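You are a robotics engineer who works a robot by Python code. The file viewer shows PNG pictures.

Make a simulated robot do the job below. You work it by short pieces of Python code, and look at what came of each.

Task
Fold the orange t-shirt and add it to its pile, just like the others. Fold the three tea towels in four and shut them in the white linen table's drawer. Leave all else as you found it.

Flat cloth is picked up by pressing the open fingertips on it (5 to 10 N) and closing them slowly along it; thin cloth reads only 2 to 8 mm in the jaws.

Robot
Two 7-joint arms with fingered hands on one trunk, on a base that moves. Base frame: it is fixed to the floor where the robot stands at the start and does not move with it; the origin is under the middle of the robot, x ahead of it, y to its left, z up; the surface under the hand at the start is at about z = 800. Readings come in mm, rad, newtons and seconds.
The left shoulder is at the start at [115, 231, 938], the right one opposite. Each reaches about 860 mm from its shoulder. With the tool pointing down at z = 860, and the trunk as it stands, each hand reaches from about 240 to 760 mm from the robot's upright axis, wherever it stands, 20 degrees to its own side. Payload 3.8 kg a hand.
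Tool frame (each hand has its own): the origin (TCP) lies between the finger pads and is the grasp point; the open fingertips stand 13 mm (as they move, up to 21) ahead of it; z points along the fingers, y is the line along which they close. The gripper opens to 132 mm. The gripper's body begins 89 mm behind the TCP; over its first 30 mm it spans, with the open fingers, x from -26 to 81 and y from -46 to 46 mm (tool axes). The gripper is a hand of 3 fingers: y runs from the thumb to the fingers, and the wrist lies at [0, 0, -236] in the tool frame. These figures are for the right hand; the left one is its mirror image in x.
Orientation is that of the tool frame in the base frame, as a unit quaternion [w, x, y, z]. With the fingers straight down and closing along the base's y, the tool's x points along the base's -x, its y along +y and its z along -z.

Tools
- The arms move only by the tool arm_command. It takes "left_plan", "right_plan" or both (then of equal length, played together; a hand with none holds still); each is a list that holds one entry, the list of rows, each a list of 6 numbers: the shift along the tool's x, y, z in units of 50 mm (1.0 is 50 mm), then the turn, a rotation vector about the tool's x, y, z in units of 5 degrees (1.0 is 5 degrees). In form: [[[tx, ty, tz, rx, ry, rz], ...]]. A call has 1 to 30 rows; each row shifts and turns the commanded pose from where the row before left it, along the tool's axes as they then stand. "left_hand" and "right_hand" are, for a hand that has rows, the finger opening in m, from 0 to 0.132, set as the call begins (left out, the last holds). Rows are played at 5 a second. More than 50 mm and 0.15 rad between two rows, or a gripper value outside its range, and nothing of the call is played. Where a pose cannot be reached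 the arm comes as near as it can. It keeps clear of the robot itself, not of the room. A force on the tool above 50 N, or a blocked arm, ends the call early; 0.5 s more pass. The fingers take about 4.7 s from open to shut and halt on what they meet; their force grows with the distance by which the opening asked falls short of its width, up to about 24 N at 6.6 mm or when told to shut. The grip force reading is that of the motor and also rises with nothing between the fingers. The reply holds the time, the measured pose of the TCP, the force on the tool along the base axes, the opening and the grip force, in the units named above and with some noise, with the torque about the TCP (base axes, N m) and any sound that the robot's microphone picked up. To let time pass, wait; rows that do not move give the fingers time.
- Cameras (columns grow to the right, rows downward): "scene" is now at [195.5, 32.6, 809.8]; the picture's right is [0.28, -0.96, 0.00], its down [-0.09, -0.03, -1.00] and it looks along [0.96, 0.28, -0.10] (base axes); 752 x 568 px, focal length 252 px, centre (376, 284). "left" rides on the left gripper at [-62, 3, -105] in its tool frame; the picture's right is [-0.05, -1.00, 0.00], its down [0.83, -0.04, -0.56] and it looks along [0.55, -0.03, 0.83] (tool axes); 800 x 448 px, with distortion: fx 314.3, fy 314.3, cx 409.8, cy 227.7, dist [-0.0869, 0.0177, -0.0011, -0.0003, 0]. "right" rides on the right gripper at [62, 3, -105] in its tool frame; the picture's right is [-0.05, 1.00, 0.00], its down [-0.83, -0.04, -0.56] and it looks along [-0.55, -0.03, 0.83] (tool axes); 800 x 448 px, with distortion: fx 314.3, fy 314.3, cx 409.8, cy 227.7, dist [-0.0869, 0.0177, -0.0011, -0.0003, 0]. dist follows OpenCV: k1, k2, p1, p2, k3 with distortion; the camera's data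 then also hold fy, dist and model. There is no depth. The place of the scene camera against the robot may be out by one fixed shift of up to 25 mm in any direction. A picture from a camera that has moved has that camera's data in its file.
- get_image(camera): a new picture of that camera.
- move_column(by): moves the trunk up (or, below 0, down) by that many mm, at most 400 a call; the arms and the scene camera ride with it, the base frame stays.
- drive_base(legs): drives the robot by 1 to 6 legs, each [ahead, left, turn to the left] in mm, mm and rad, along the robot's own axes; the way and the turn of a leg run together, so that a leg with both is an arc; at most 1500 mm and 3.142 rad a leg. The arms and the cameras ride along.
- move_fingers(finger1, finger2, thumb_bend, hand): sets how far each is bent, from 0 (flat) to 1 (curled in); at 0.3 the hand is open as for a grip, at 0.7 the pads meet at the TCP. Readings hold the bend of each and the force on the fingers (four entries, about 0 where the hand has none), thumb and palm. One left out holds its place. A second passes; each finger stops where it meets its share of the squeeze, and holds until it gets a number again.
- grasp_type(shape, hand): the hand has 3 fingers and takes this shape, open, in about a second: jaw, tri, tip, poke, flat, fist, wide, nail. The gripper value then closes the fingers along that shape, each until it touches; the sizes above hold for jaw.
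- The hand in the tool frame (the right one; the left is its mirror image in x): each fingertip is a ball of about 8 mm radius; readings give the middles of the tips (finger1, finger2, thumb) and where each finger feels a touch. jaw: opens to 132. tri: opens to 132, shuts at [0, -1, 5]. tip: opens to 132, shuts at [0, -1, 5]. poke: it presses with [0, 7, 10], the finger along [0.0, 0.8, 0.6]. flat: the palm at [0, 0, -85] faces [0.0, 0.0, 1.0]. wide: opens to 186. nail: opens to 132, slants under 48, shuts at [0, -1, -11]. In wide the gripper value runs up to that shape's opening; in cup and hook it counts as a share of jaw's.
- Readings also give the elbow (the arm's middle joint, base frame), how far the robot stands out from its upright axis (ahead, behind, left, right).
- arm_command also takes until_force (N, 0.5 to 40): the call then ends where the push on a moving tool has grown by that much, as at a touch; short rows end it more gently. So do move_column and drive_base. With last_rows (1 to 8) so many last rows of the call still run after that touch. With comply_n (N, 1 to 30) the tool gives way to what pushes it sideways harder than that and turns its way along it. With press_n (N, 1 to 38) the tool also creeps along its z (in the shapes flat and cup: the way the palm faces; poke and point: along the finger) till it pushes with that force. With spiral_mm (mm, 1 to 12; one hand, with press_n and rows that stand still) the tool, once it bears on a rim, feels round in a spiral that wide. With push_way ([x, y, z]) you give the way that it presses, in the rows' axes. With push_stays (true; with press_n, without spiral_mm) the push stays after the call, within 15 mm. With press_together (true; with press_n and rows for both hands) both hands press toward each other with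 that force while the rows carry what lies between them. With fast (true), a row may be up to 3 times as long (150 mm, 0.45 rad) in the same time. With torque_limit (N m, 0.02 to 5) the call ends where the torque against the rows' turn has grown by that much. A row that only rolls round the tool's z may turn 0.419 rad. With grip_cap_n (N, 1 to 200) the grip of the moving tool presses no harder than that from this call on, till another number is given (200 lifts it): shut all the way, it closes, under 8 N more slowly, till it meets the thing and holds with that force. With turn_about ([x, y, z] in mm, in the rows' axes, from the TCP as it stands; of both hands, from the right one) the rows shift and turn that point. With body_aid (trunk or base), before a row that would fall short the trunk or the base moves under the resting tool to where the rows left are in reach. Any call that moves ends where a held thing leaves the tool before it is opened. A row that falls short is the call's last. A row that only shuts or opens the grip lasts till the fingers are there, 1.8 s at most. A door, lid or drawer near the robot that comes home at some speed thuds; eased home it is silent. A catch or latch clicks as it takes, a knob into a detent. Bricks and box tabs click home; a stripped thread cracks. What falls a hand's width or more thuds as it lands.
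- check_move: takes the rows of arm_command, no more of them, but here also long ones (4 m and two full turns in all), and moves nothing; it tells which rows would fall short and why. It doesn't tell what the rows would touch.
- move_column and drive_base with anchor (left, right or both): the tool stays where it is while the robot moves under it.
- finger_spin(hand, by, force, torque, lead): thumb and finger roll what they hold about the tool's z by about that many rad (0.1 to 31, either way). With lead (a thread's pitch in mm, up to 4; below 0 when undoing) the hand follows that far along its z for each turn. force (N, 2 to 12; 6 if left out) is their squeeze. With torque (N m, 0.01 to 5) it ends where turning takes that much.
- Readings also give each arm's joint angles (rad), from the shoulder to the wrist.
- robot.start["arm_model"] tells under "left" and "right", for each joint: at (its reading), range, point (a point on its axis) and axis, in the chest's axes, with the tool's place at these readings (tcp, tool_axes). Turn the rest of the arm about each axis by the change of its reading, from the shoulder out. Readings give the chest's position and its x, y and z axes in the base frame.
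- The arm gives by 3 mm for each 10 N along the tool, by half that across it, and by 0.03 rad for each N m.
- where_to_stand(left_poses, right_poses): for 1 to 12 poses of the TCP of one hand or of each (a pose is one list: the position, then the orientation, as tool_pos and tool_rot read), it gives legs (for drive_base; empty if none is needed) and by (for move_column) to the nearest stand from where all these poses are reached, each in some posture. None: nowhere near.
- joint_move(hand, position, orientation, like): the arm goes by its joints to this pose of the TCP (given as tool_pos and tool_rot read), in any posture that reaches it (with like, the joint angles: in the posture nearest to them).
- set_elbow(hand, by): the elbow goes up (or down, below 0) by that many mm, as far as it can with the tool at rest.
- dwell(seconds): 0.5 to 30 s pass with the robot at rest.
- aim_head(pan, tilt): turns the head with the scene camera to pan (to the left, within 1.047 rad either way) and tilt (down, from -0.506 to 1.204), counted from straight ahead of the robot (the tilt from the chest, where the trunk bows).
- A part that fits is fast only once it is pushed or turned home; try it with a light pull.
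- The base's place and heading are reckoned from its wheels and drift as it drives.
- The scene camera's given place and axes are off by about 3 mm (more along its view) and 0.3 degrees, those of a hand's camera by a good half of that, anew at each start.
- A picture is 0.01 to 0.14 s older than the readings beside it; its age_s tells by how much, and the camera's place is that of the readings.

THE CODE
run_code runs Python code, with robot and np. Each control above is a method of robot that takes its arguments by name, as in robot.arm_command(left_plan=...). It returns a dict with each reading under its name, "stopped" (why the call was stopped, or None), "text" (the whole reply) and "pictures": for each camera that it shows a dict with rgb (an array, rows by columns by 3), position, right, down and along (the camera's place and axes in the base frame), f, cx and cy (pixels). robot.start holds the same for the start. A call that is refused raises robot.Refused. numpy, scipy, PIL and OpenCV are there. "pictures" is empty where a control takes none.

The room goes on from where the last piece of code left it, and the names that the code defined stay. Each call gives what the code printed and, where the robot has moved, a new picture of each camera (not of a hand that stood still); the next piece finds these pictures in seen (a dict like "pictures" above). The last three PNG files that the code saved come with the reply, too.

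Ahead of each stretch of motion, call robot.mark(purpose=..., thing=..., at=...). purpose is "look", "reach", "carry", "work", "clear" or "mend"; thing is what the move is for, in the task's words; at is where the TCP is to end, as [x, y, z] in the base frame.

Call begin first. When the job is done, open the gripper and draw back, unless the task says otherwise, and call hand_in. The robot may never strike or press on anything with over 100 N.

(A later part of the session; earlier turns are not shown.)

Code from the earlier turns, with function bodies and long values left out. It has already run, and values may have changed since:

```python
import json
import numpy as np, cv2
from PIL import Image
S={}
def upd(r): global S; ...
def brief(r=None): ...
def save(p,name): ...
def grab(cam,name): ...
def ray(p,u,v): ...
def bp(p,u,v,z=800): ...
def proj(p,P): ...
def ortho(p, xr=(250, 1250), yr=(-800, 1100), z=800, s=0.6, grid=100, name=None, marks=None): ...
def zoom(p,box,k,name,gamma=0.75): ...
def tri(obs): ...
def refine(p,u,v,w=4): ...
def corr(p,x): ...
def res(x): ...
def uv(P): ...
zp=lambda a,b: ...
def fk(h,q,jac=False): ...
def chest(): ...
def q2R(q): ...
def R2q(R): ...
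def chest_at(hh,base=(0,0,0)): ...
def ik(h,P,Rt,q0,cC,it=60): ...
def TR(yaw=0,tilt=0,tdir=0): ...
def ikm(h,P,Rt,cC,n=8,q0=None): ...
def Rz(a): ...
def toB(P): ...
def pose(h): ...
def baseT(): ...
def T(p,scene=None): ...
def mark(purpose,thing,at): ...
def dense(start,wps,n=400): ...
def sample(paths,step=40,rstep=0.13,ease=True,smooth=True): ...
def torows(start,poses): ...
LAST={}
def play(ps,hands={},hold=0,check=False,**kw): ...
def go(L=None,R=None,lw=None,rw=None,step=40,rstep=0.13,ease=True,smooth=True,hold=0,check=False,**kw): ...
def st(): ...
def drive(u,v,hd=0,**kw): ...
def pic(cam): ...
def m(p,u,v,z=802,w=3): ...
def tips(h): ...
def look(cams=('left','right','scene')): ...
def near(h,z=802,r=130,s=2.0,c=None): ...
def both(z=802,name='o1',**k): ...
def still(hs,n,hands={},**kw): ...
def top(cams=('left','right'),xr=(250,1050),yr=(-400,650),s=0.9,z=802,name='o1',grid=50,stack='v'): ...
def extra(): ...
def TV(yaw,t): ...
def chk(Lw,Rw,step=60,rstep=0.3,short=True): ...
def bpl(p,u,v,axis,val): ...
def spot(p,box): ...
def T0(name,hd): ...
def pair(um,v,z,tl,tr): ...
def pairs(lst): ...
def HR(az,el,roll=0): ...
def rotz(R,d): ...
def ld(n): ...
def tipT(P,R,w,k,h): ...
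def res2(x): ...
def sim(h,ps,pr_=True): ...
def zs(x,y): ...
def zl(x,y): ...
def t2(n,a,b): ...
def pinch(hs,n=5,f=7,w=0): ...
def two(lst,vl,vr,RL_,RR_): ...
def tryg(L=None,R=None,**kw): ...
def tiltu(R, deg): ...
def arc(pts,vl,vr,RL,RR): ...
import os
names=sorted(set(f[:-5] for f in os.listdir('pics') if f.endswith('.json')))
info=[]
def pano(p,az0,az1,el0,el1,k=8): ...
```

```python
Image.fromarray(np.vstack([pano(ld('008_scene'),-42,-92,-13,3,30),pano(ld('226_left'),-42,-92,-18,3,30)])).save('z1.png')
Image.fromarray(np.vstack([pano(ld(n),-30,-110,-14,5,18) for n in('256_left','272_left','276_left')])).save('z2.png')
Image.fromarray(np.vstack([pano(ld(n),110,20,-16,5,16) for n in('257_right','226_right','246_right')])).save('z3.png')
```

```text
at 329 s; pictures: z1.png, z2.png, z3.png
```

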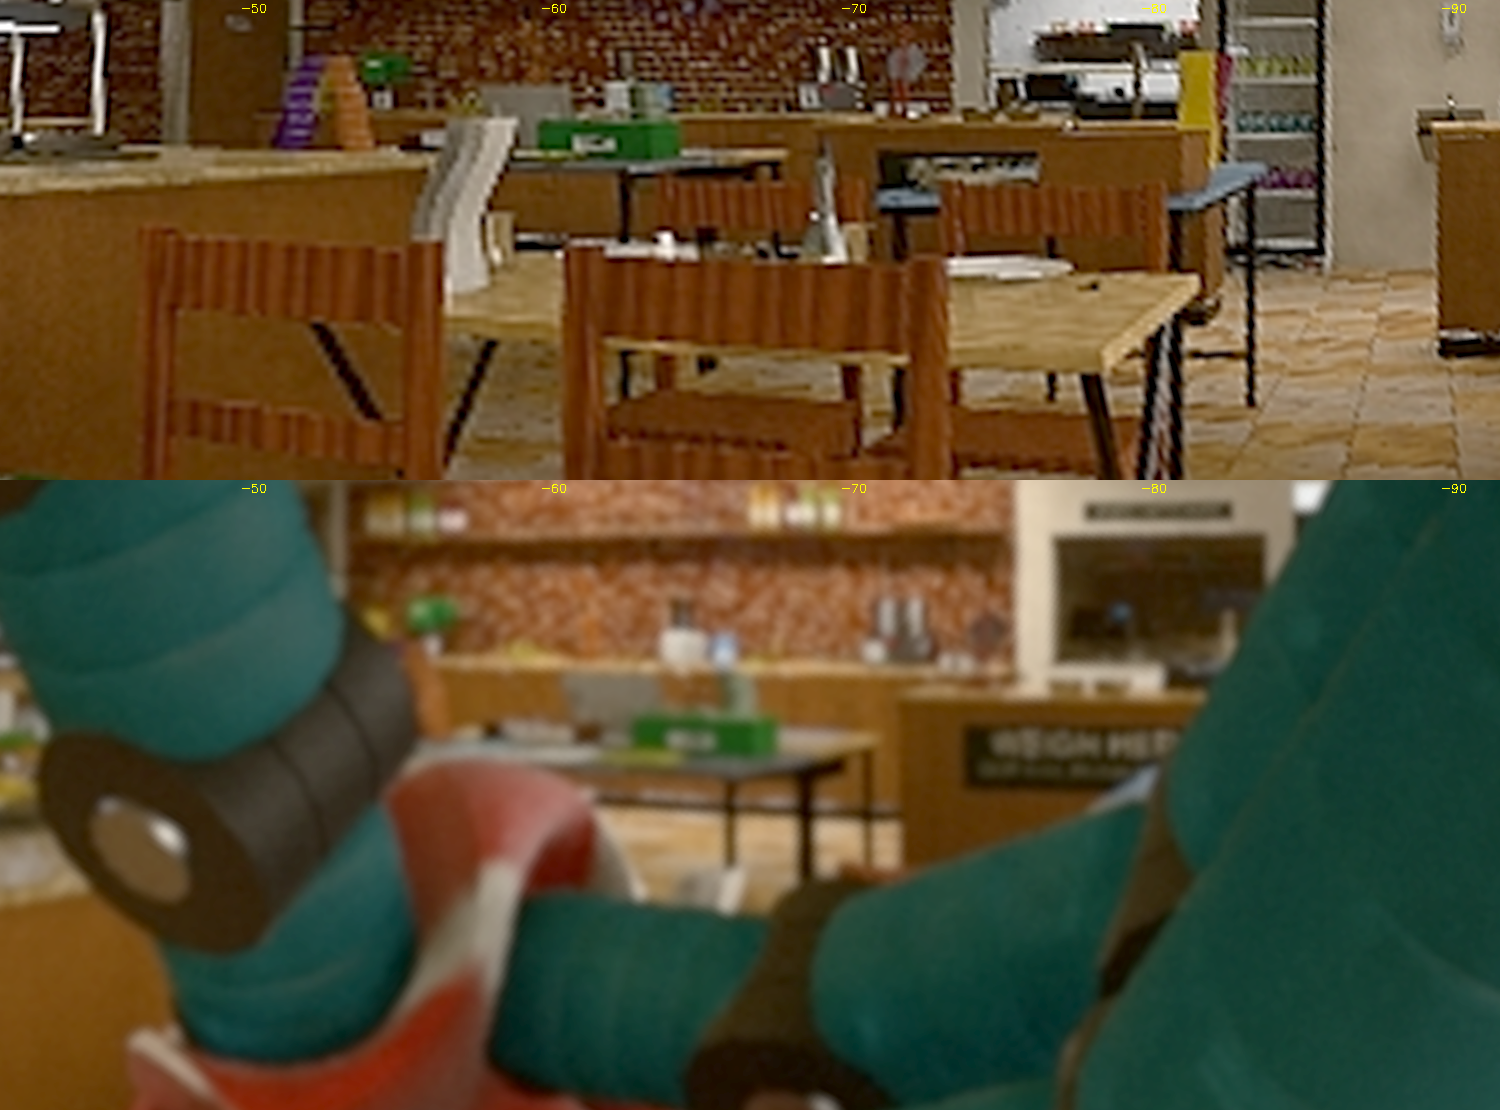

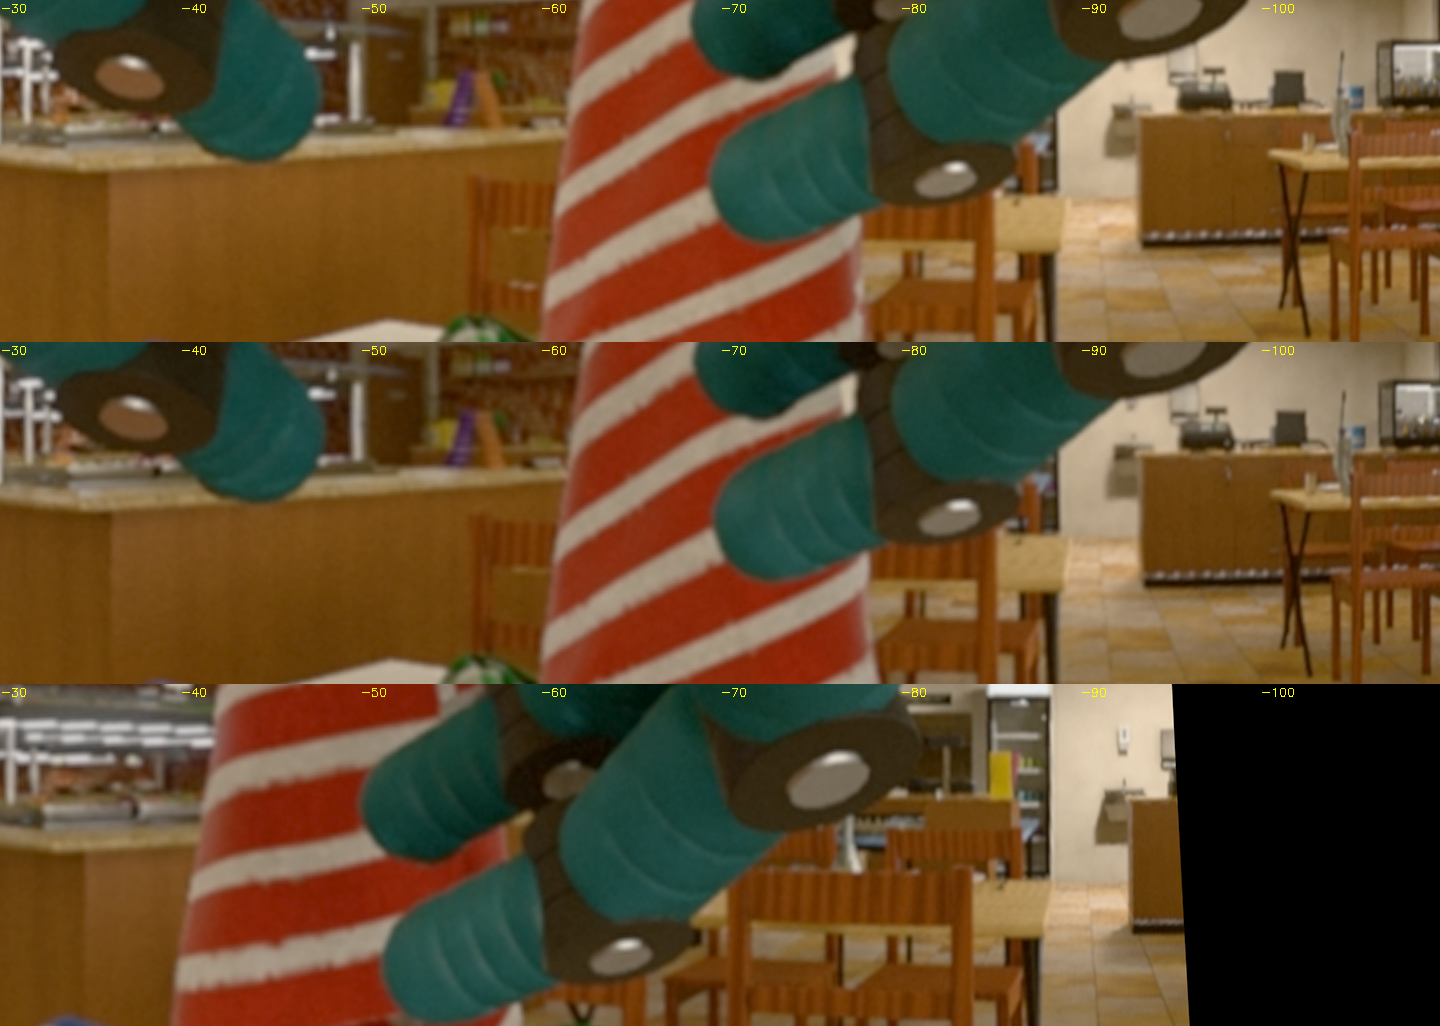

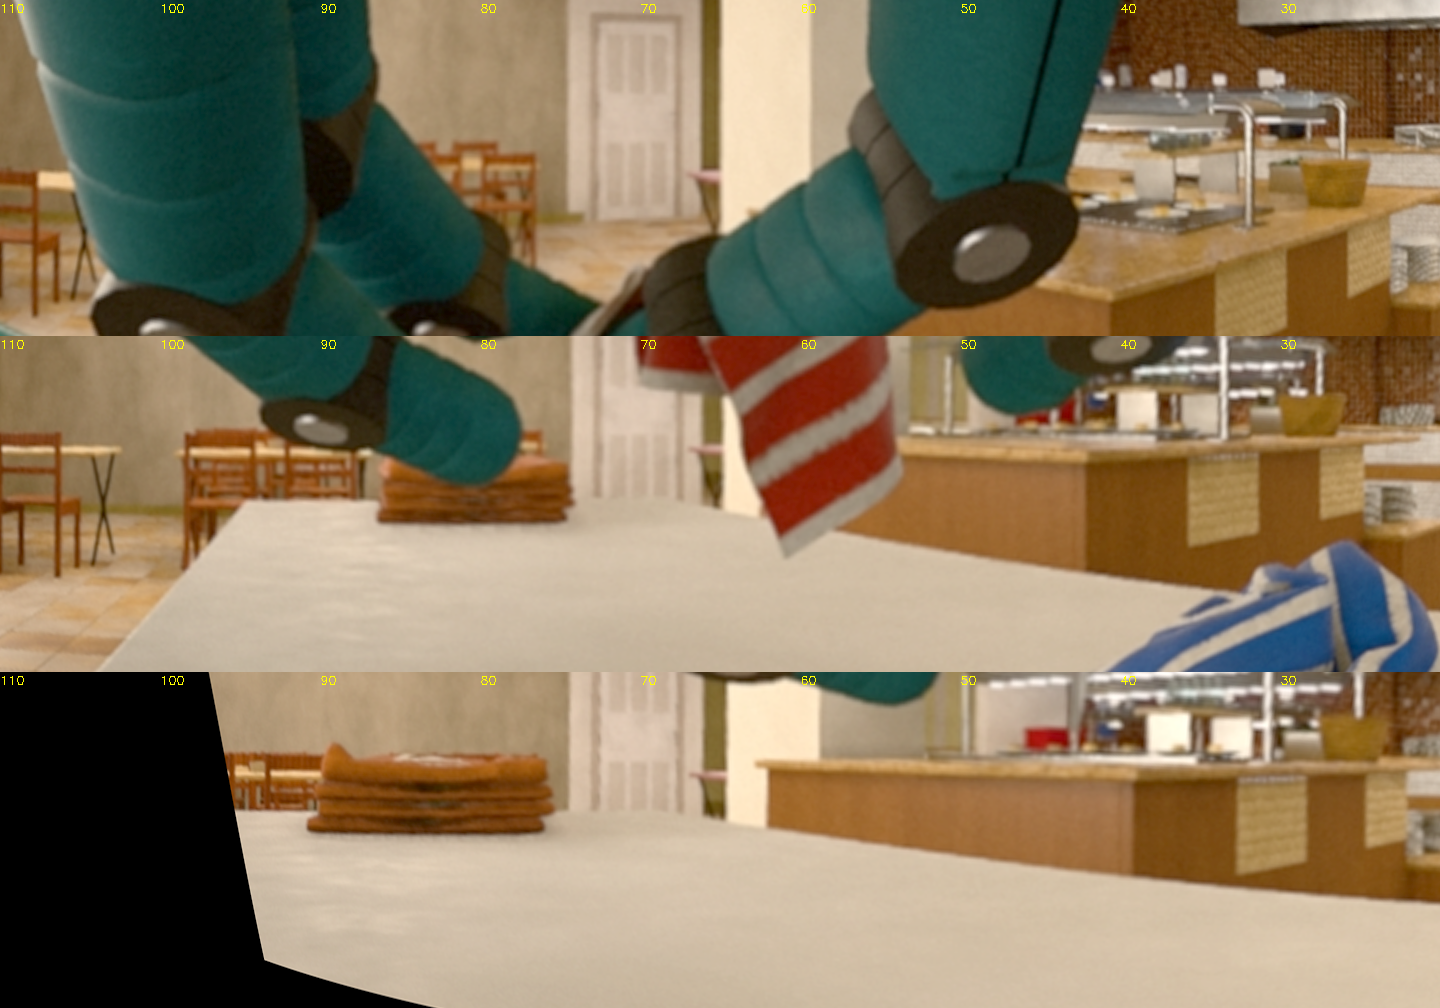

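```python
print(m(LAST['left'],256,100,z=806,w=0),m(LAST['left'],448,115,w=0),m(LAST['left'],480,126,w=0),m(LAST['right'],378,113,w=0),m(LAST['right'],555,97,z=806,w=0))
Lw=[([600,-300,890],TR(15)),([586,-351,826],TR(0))]
mark('reach','red tea towel',[586,-351,815])
r=tryg(L=Lw,lw=64,step=[45,25],rstep=0.14); st(); extra()
look(['left','scene'])
print(tips('left'))
```

```text
[ 514. -114.] [ 657. -115.] [ 681. -121.] [ 651. -588.] [ 521. -592.]
14 rows; every row is in reach
left fingertips at the last pose, as now bent (base frame): [[636.0, -239.0, 822.0], [613.0, -243.0, 822.0], [632.0, -298.0, 823.0]]
t 331.7 base [ 1.17776e+02 -3.62550e+02 -2.00000e-02] h 260.0 stopped None sound None
  left [ 586.  -351.6  826.2] yaw -0 z [-0.  0. -1.] F [-0.5  0.1  0.5] w 63.8 gf 0.0 q [ 1.39  0.49 -1.3   1.42 -1.8   1.44 -0.34] elb z 1108.0
  right [ 640.5 -603.3  930.2] yaw 90 z [-0.09  0.17 -0.98] F [ 0.1 -0.  -0.5] w 42.0 gf 0.0 q [ 1.84  1.   -1.94  1.34 -0.93  1.14  0.46] elb z 1273.1
   >> stops so far: 1
[[ 597.83013739 -311.569232    820.74506816]
 [ 574.03195988 -311.44804617  821.23706514]
 [ 586.35896573 -392.96135204  821.9048166 ]]
at 332 s; pictures: scene, left
```

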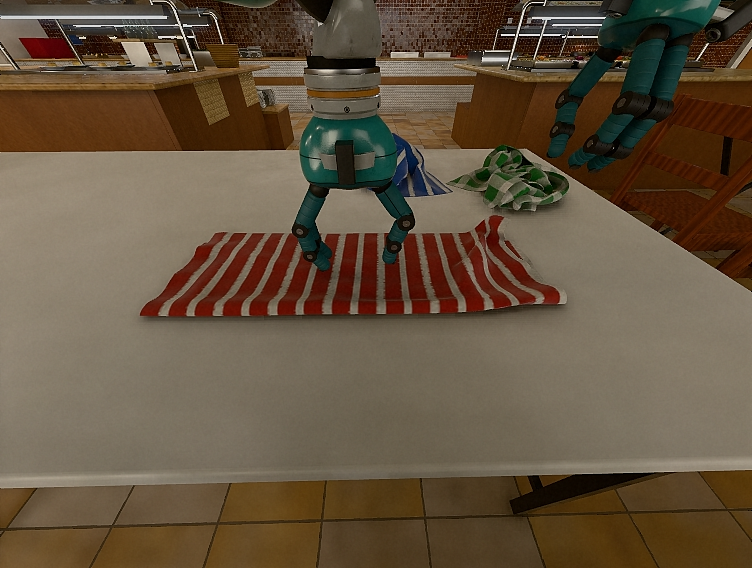

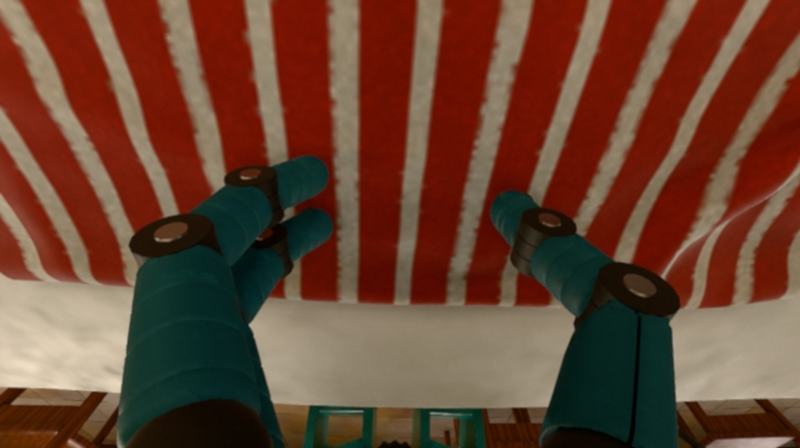

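```python
mark('work','red tea towel',[586,-351,815])
pinch(['left'],n=10,f=7); extra()
look(['left','scene'])
```

```text
pressed [(np.float64(813.4), 5.3)]
t 339.1 base [ 1.17776e+02 -3.62550e+02 -2.00000e-02] h 260.0 stopped None sound None
  left [ 586.8 -351.3  813.7] yaw 0 z [ 0. -0. -1.] F [-1.3  1.1  7.1] w 0.0 gf 23.9 q [ 1.38  0.48 -1.31  1.4  -1.82  1.42 -0.35] elb z 1101.0
  right [ 640.1 -603.1  930.1] yaw 90 z [-0.09  0.17 -0.98] F [ 0.1  0.2 -0.4] w 42.0 gf 0.0 q [ 1.84  1.   -1.94  1.34 -0.93  1.14  0.46] elb z 1272.0
[[-11.7, 12.9, 5.9], [11.8, 10.9, 4.9], [-0.3, -2.1, 4.4]]
   >> stops so far: 1
at 339 s; pictures: scene, left
```

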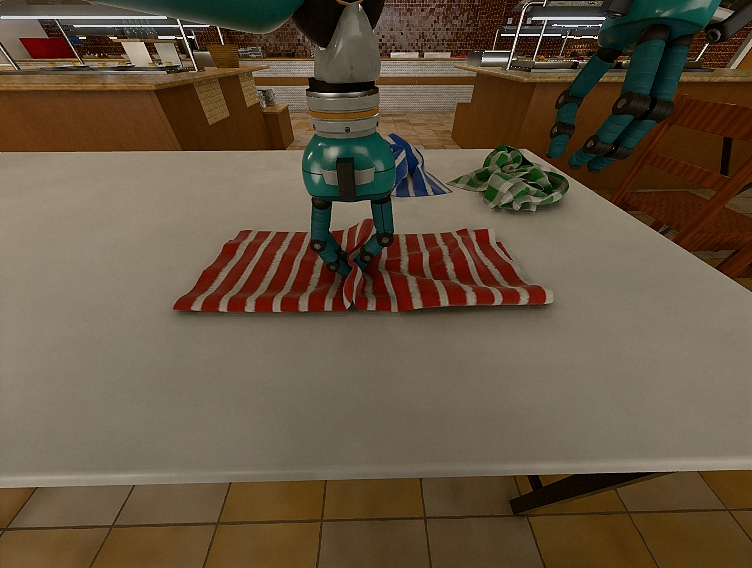

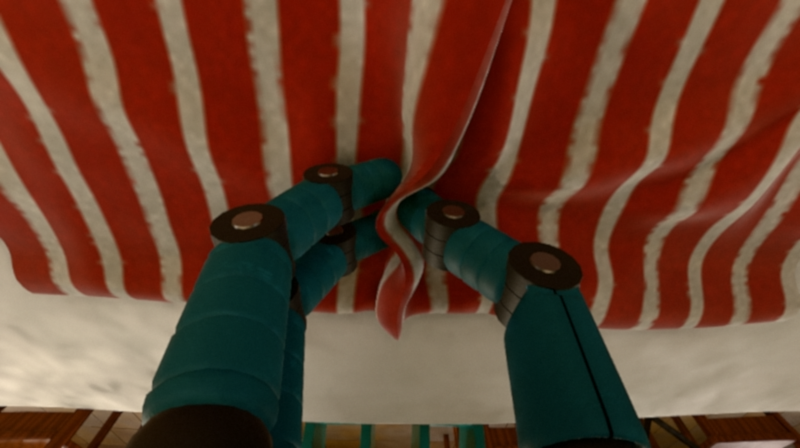

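```python
mark('work','red tea towel',[586,-351,1045])
r=tryg(L=[[586,-351,850],[586,-351,1045]],step=[14,32],hold=2); st(); extra()
look()
print(S['left_fingertips'])
a=zoom(LAST['scene'],(240,0,480,300),4,'z1')
Image.fromarray(LAST['right']['rgb'][::-1,::-1]).save('h1.png')
```

```text
10 rows; every row is in reach
left fingertips at the last pose, as now bent (base frame): [[638.0, -255.0, 1036.0], [614.0, -260.0, 1037.0], [628.0, -272.0, 1038.0]]
t 341.8 base [ 1.17776e+02 -3.62550e+02 -2.00000e-02] h 259.0 stopped None sound None
  left [ 585.7 -350.9 1042.5] yaw -0 z [-0. -0. -1.] F [-0.2  0.3  0.2] w 0.0 gf 23.6 q [ 1.7   0.61 -1.1   1.49 -1.52  1.75 -0.3 ] elb z 1223.1
  right [ 640.6 -603.1  930. ] yaw 90 z [-0.09  0.17 -0.98] F [ 0.4 -0.2 -0.1] w 42.0 gf 0.0 q [ 1.84  1.   -1.94  1.34 -0.93  1.14  0.46] elb z 1272.9
   >> stops so far: 1
[[-12.0, 11.2, 5.4], [11.8, 10.9, 4.9], [0.1, -2.0, 3.7]]
at 342 s; pictures: scene, left, z1.png, h1.png
```

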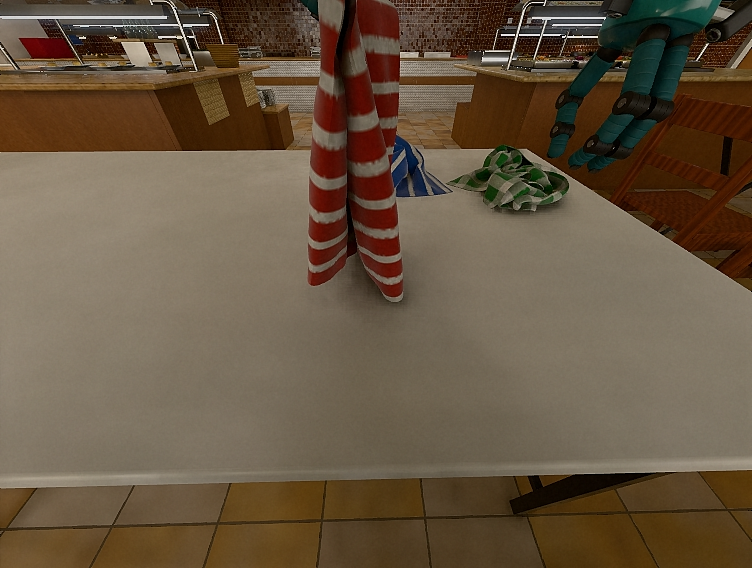

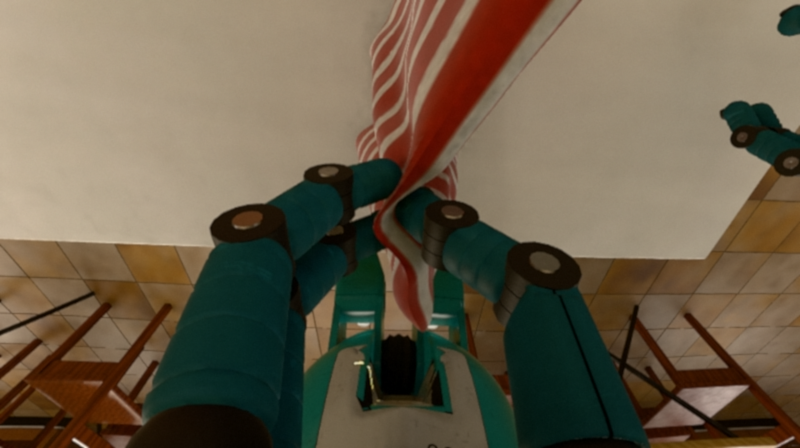

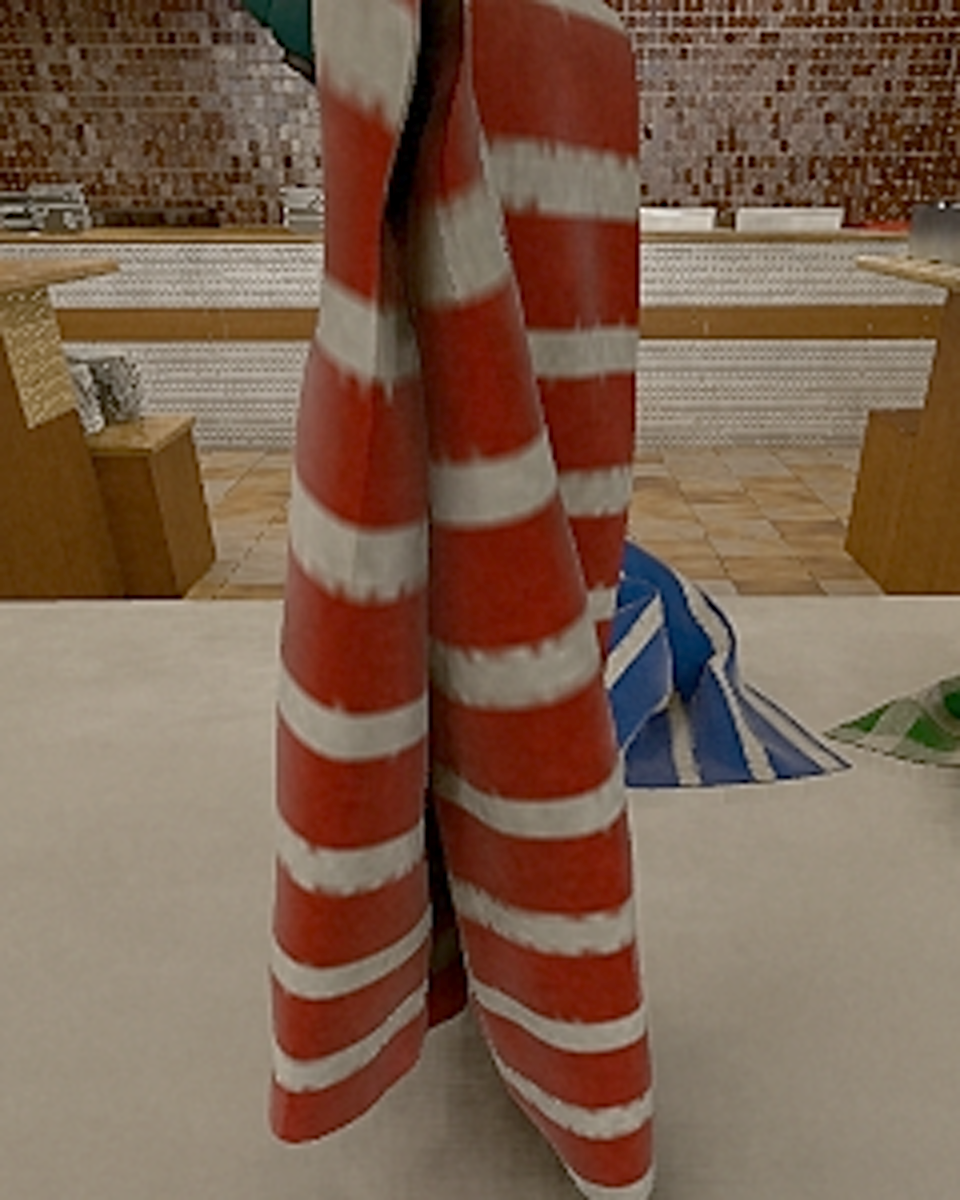

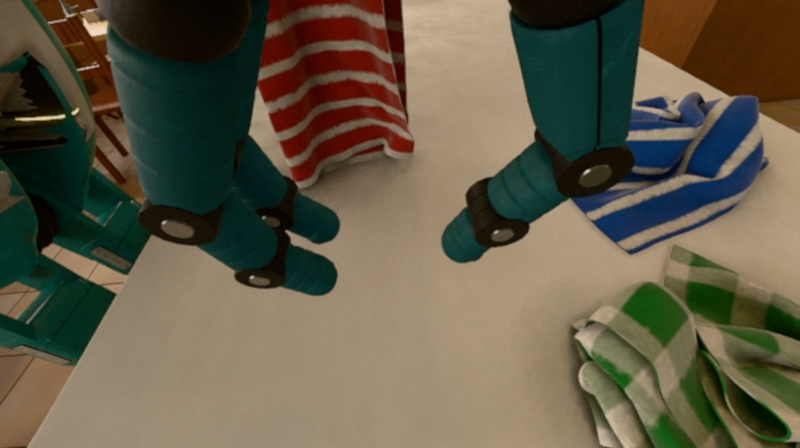

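```python
U=570
Lw=[([U,-110,1042],TR(0)),([U,-80,1027],TR(0)),([U,-30,1008],TR(0,4,-90)),([U,25,975],TR(0,10,-90)),([U,85,925],TR(0,20,-90)),([U,145,870],TR(0,30,-90)),([U,188,832],TR(0,38,-90))]
mark('work','red tea towel',[U,188,832])
r=tryg(L=Lw,step=[40,20,22,28,30,30,25],hold=1); st(); extra()
look()
top(('scene',),xr=(400,800),yr=(-200,350),s=2,name='o1')
```

```text
23 rows; left hand would fall short: row 22, 23 (row 22: the arm is stretched; short by 7.0 mm and 0.017 rad; the last pose is in reach with the trunk moved by -50.0 mm; with body_aid the robot looks for a place from which the rows are in reach)
left fingertips at the last pose, as now bent (base frame): [[550.0, 269.0, 820.0], [526.0, 267.0, 821.0], [539.0, 259.0, 830.0]]
NOT RUN
t 341.8 base [ 1.17776e+02 -3.62550e+02 -2.00000e-02] h 259.0 stopped None sound None
  left [ 585.7 -350.9 1042.5] yaw -0 z [-0. -0. -1.] F [-0.2  0.3  0.2] w 0.0 gf 23.6 q [ 1.7   0.61 -1.1   1.49 -1.52  1.75 -0.3 ] elb z 1223.1
  right [ 640.6 -603.1  930. ] yaw 90 z [-0.09  0.17 -0.98] F [ 0.4 -0.2 -0.1] w 42.0 gf 0.0 q [ 1.84  1.   -1.94  1.34 -0.93  1.14  0.46] elb z 1272.9
   >> stops so far: 1
at 343 s; pictures: scene, o1.png
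```

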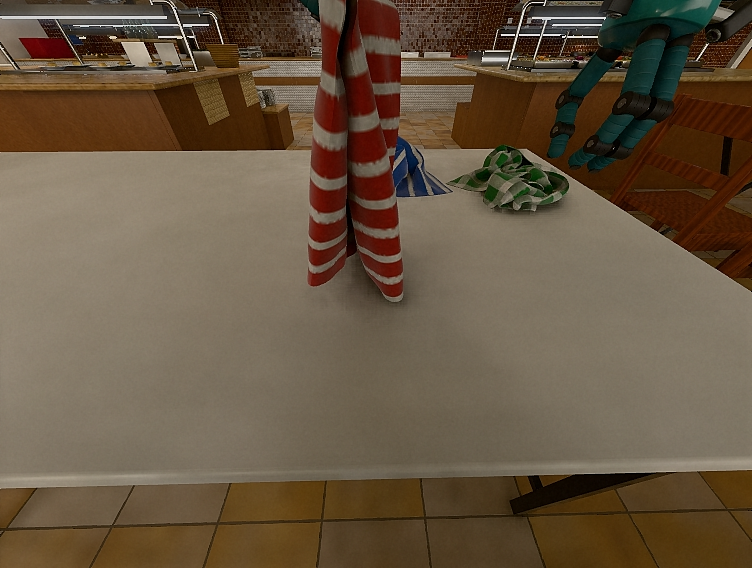

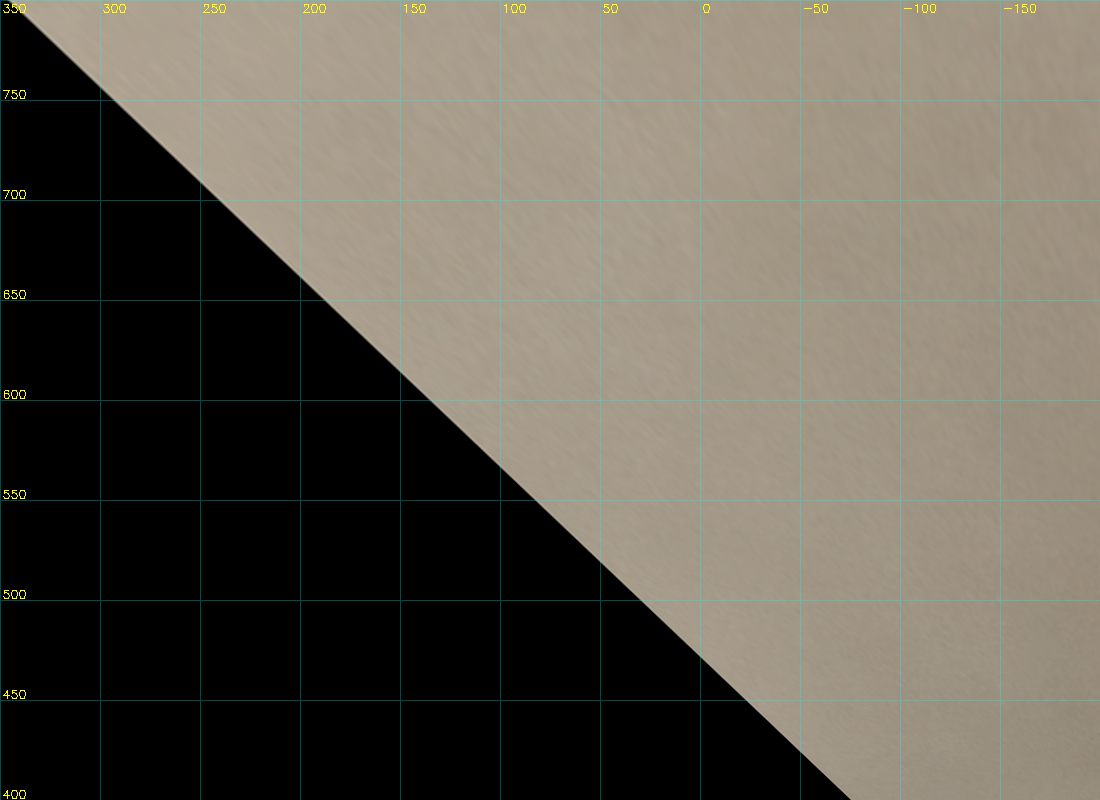

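```python
U=510
Lw=[([U,-110,1042],TR(0)),([U,-80,1027],TR(0)),([U,-30,1008],TR(0,4,-90)),([U,25,975],TR(0,10,-90)),([U,85,925],TR(0,20,-90)),([U,145,870],TR(0,30,-90)),([U,188,832],TR(0,36,-90))]
mark('work','red tea towel',[U,188,832])
r=tryg(L=Lw,step=[40,20,22,28,30,30,25],hold=1); st(); extra()
look()
top(('scene',),xr=(400,800),yr=(-200,350),s=2,name='o1')
```

```text
23 rows; every row is in reach
left fingertips at the last pose, as now bent (base frame): [[490.0, 262.0, 820.0], [467.0, 259.0, 821.0], [480.0, 251.0, 829.0]]
t 348.2 base [ 1.17776e+02 -3.62550e+02 -2.00000e-02] h 259.0 stopped None sound None
  left [509.2 188.1 831.5] yaw -0 z [ 0.   -0.59 -0.81] F [-0.4 -0.1  0.3] w 0.0 gf 24.0 q [ 0.76  1.36 -1.    0.75 -0.79  1.53 -2.18] elb z 1127.0
  right [ 640.6 -603.3  930.1] yaw 90 z [-0.09  0.17 -0.98] F [ 0.5  0.  -0.5] w 42.0 gf 0.0 q [ 1.84  1.   -1.94  1.34 -0.93  1.14  0.46] elb z 1273.1
   >> stops so far: 1
at 348 s; pictures: scene, left, o1.png
```

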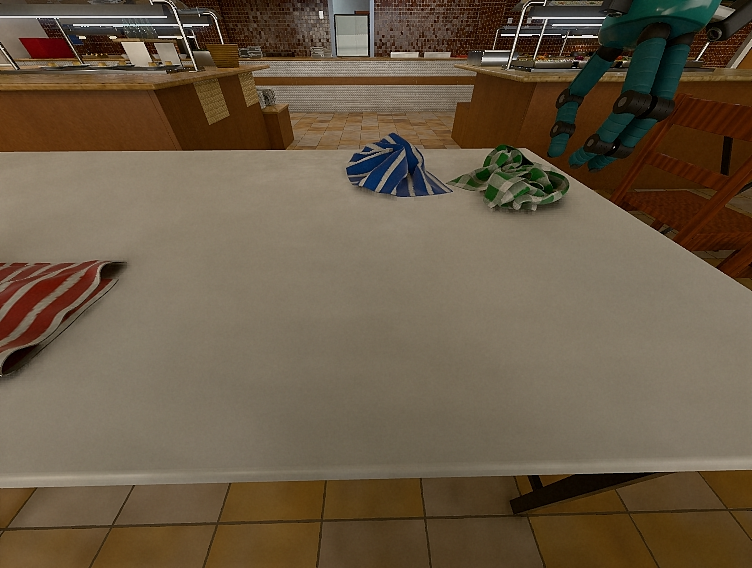

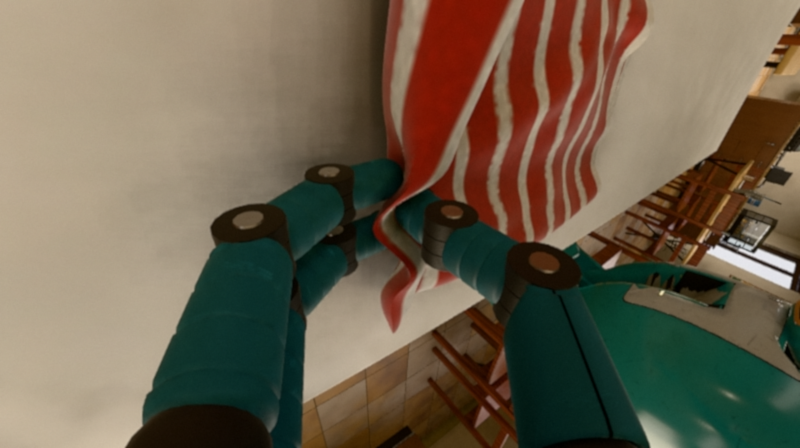

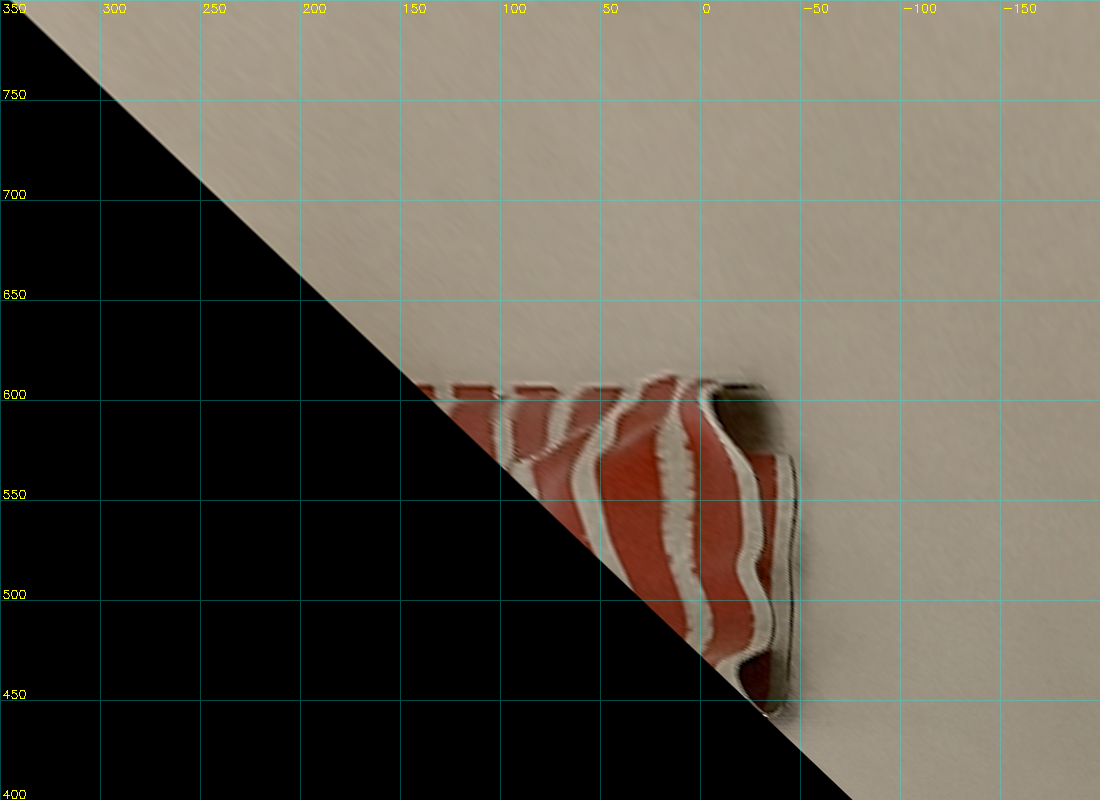

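```python
mark('clear','red tea towel',[520,170,960])
go(L=[([U,190,836],TR(0,36,-90))],lw=36,hold=4)
Lw=[([U,212,856],TR(0,30,-90)),([U,222,895],TR(0,20,-90)),([540,150,980],TR(0,0,-90))]
r=tryg(L=Lw,step=[14,25,40]); st(); extra()
look()
top(('left','scene'),xr=(380,700),yr=(-150,350),s=2,z=808,name='o1')
```

```text
8 rows; every row is in reach
left fingertips at the last pose, as now bent (base frame): [[524.0, 249.0, 975.0], [500.0, 245.0, 975.0], [519.0, 194.0, 976.0]]
t 351.6 base [ 1.17776e+02 -3.62550e+02 -2.00000e-02] h 259.0 stopped None sound None
  left [540.2 150.3 980.5] yaw 0 z [ 0.    0.01 -1.  ] F [-0.1  0.3  0.7] w 37.7 gf 0.1 q [ 1.08  1.69 -0.98  1.58 -1.4   1.48 -1.36] elb z 1240.1
  right [ 640.5 -603.2  929.8] yaw 90 z [-0.09  0.17 -0.98] F [ 0.2 -0.3 -0.4] w 42.0 gf 0.0 q [ 1.84  1.   -1.94  1.34 -0.93  1.14  0.46] elb z 1271.9
   >> stops so far: 1
at 352 s; pictures: scene, left, o1.png
```

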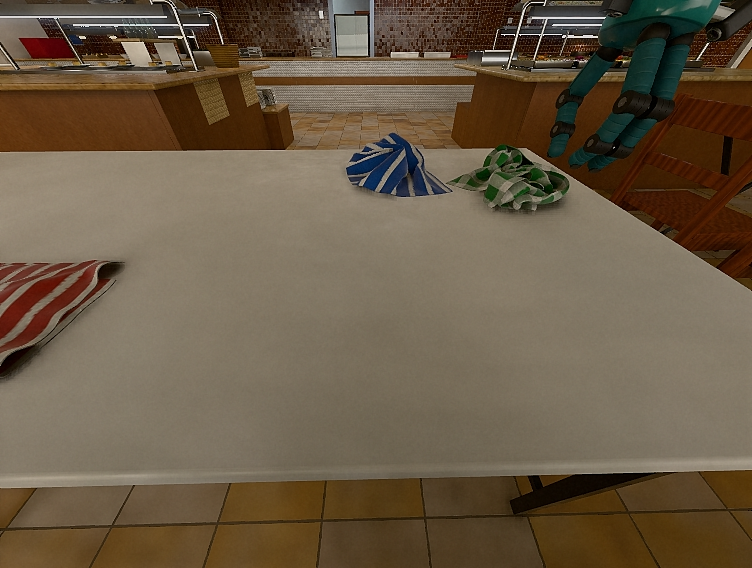

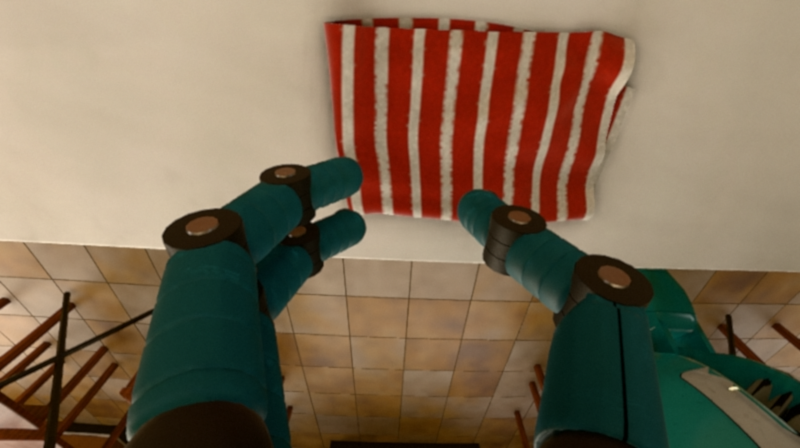

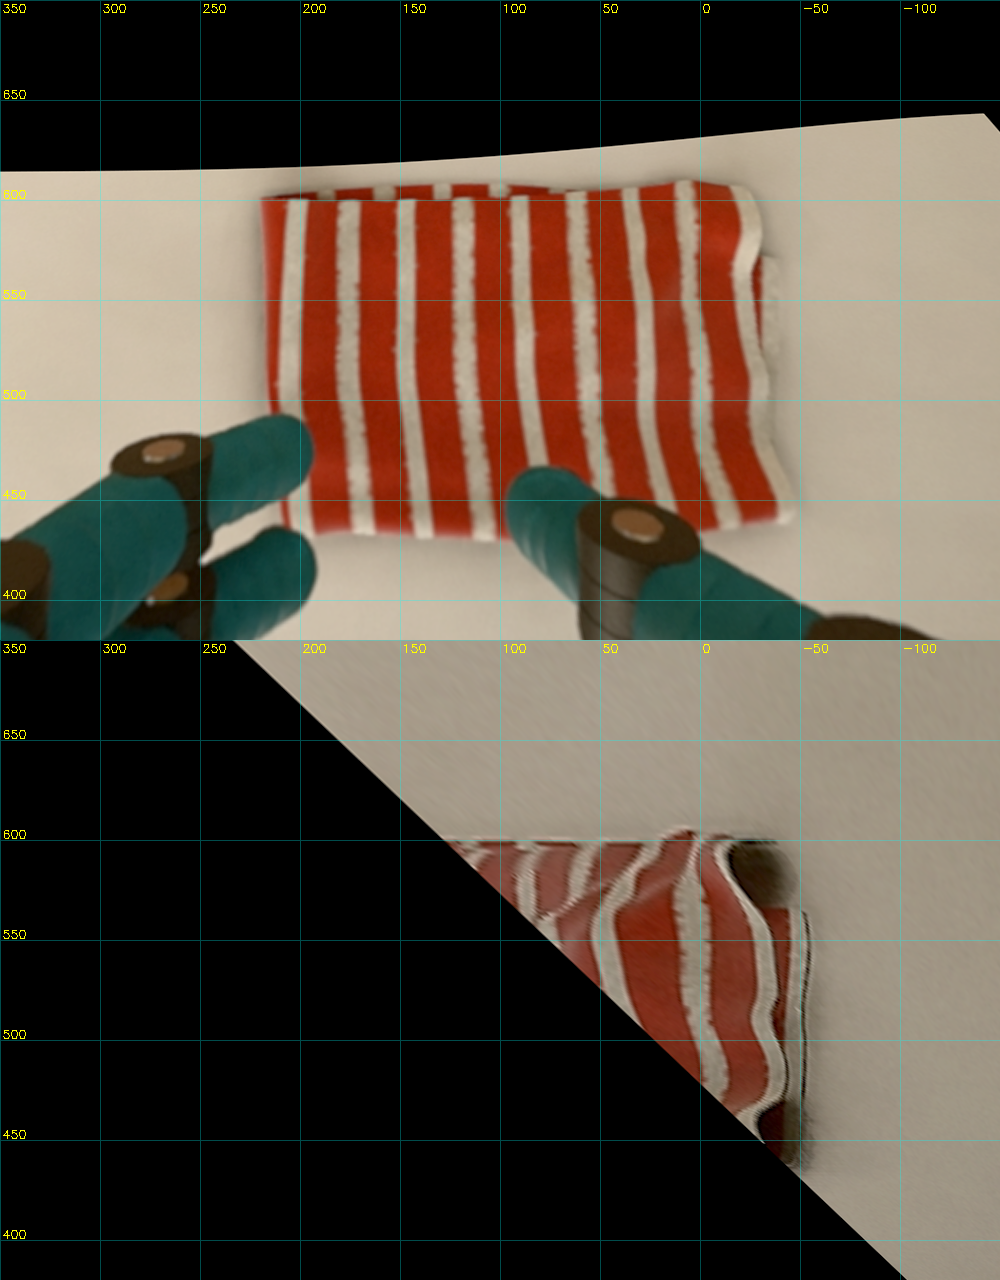

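```python
pA=T(ld('386_right')); pB=T(ld('385_left')); pC=T(ld('408_right')); pD=T(ld('336_right')); pE=T(ld('336_left')); pF=T(ld('361_right'))
def ov(p,xr,yr,z=805,s=2.2): 
    a=ortho(p,xr=xr,yr=yr,s=s,z=z,grid=50); return (255*(a/255.)**0.75).astype('u1')
Image.fromarray(np.vstack([np.hstack([ov(p,(760,1160),(-580,-250)) for p in pp]) for pp in((pA,pB),(pD,pE))])).save('z1.png')
zoom(LAST['scene'],(335,120,585,225),6,'z2');
```

```text
at 352 s; pictures: z1.png, z2.png
```

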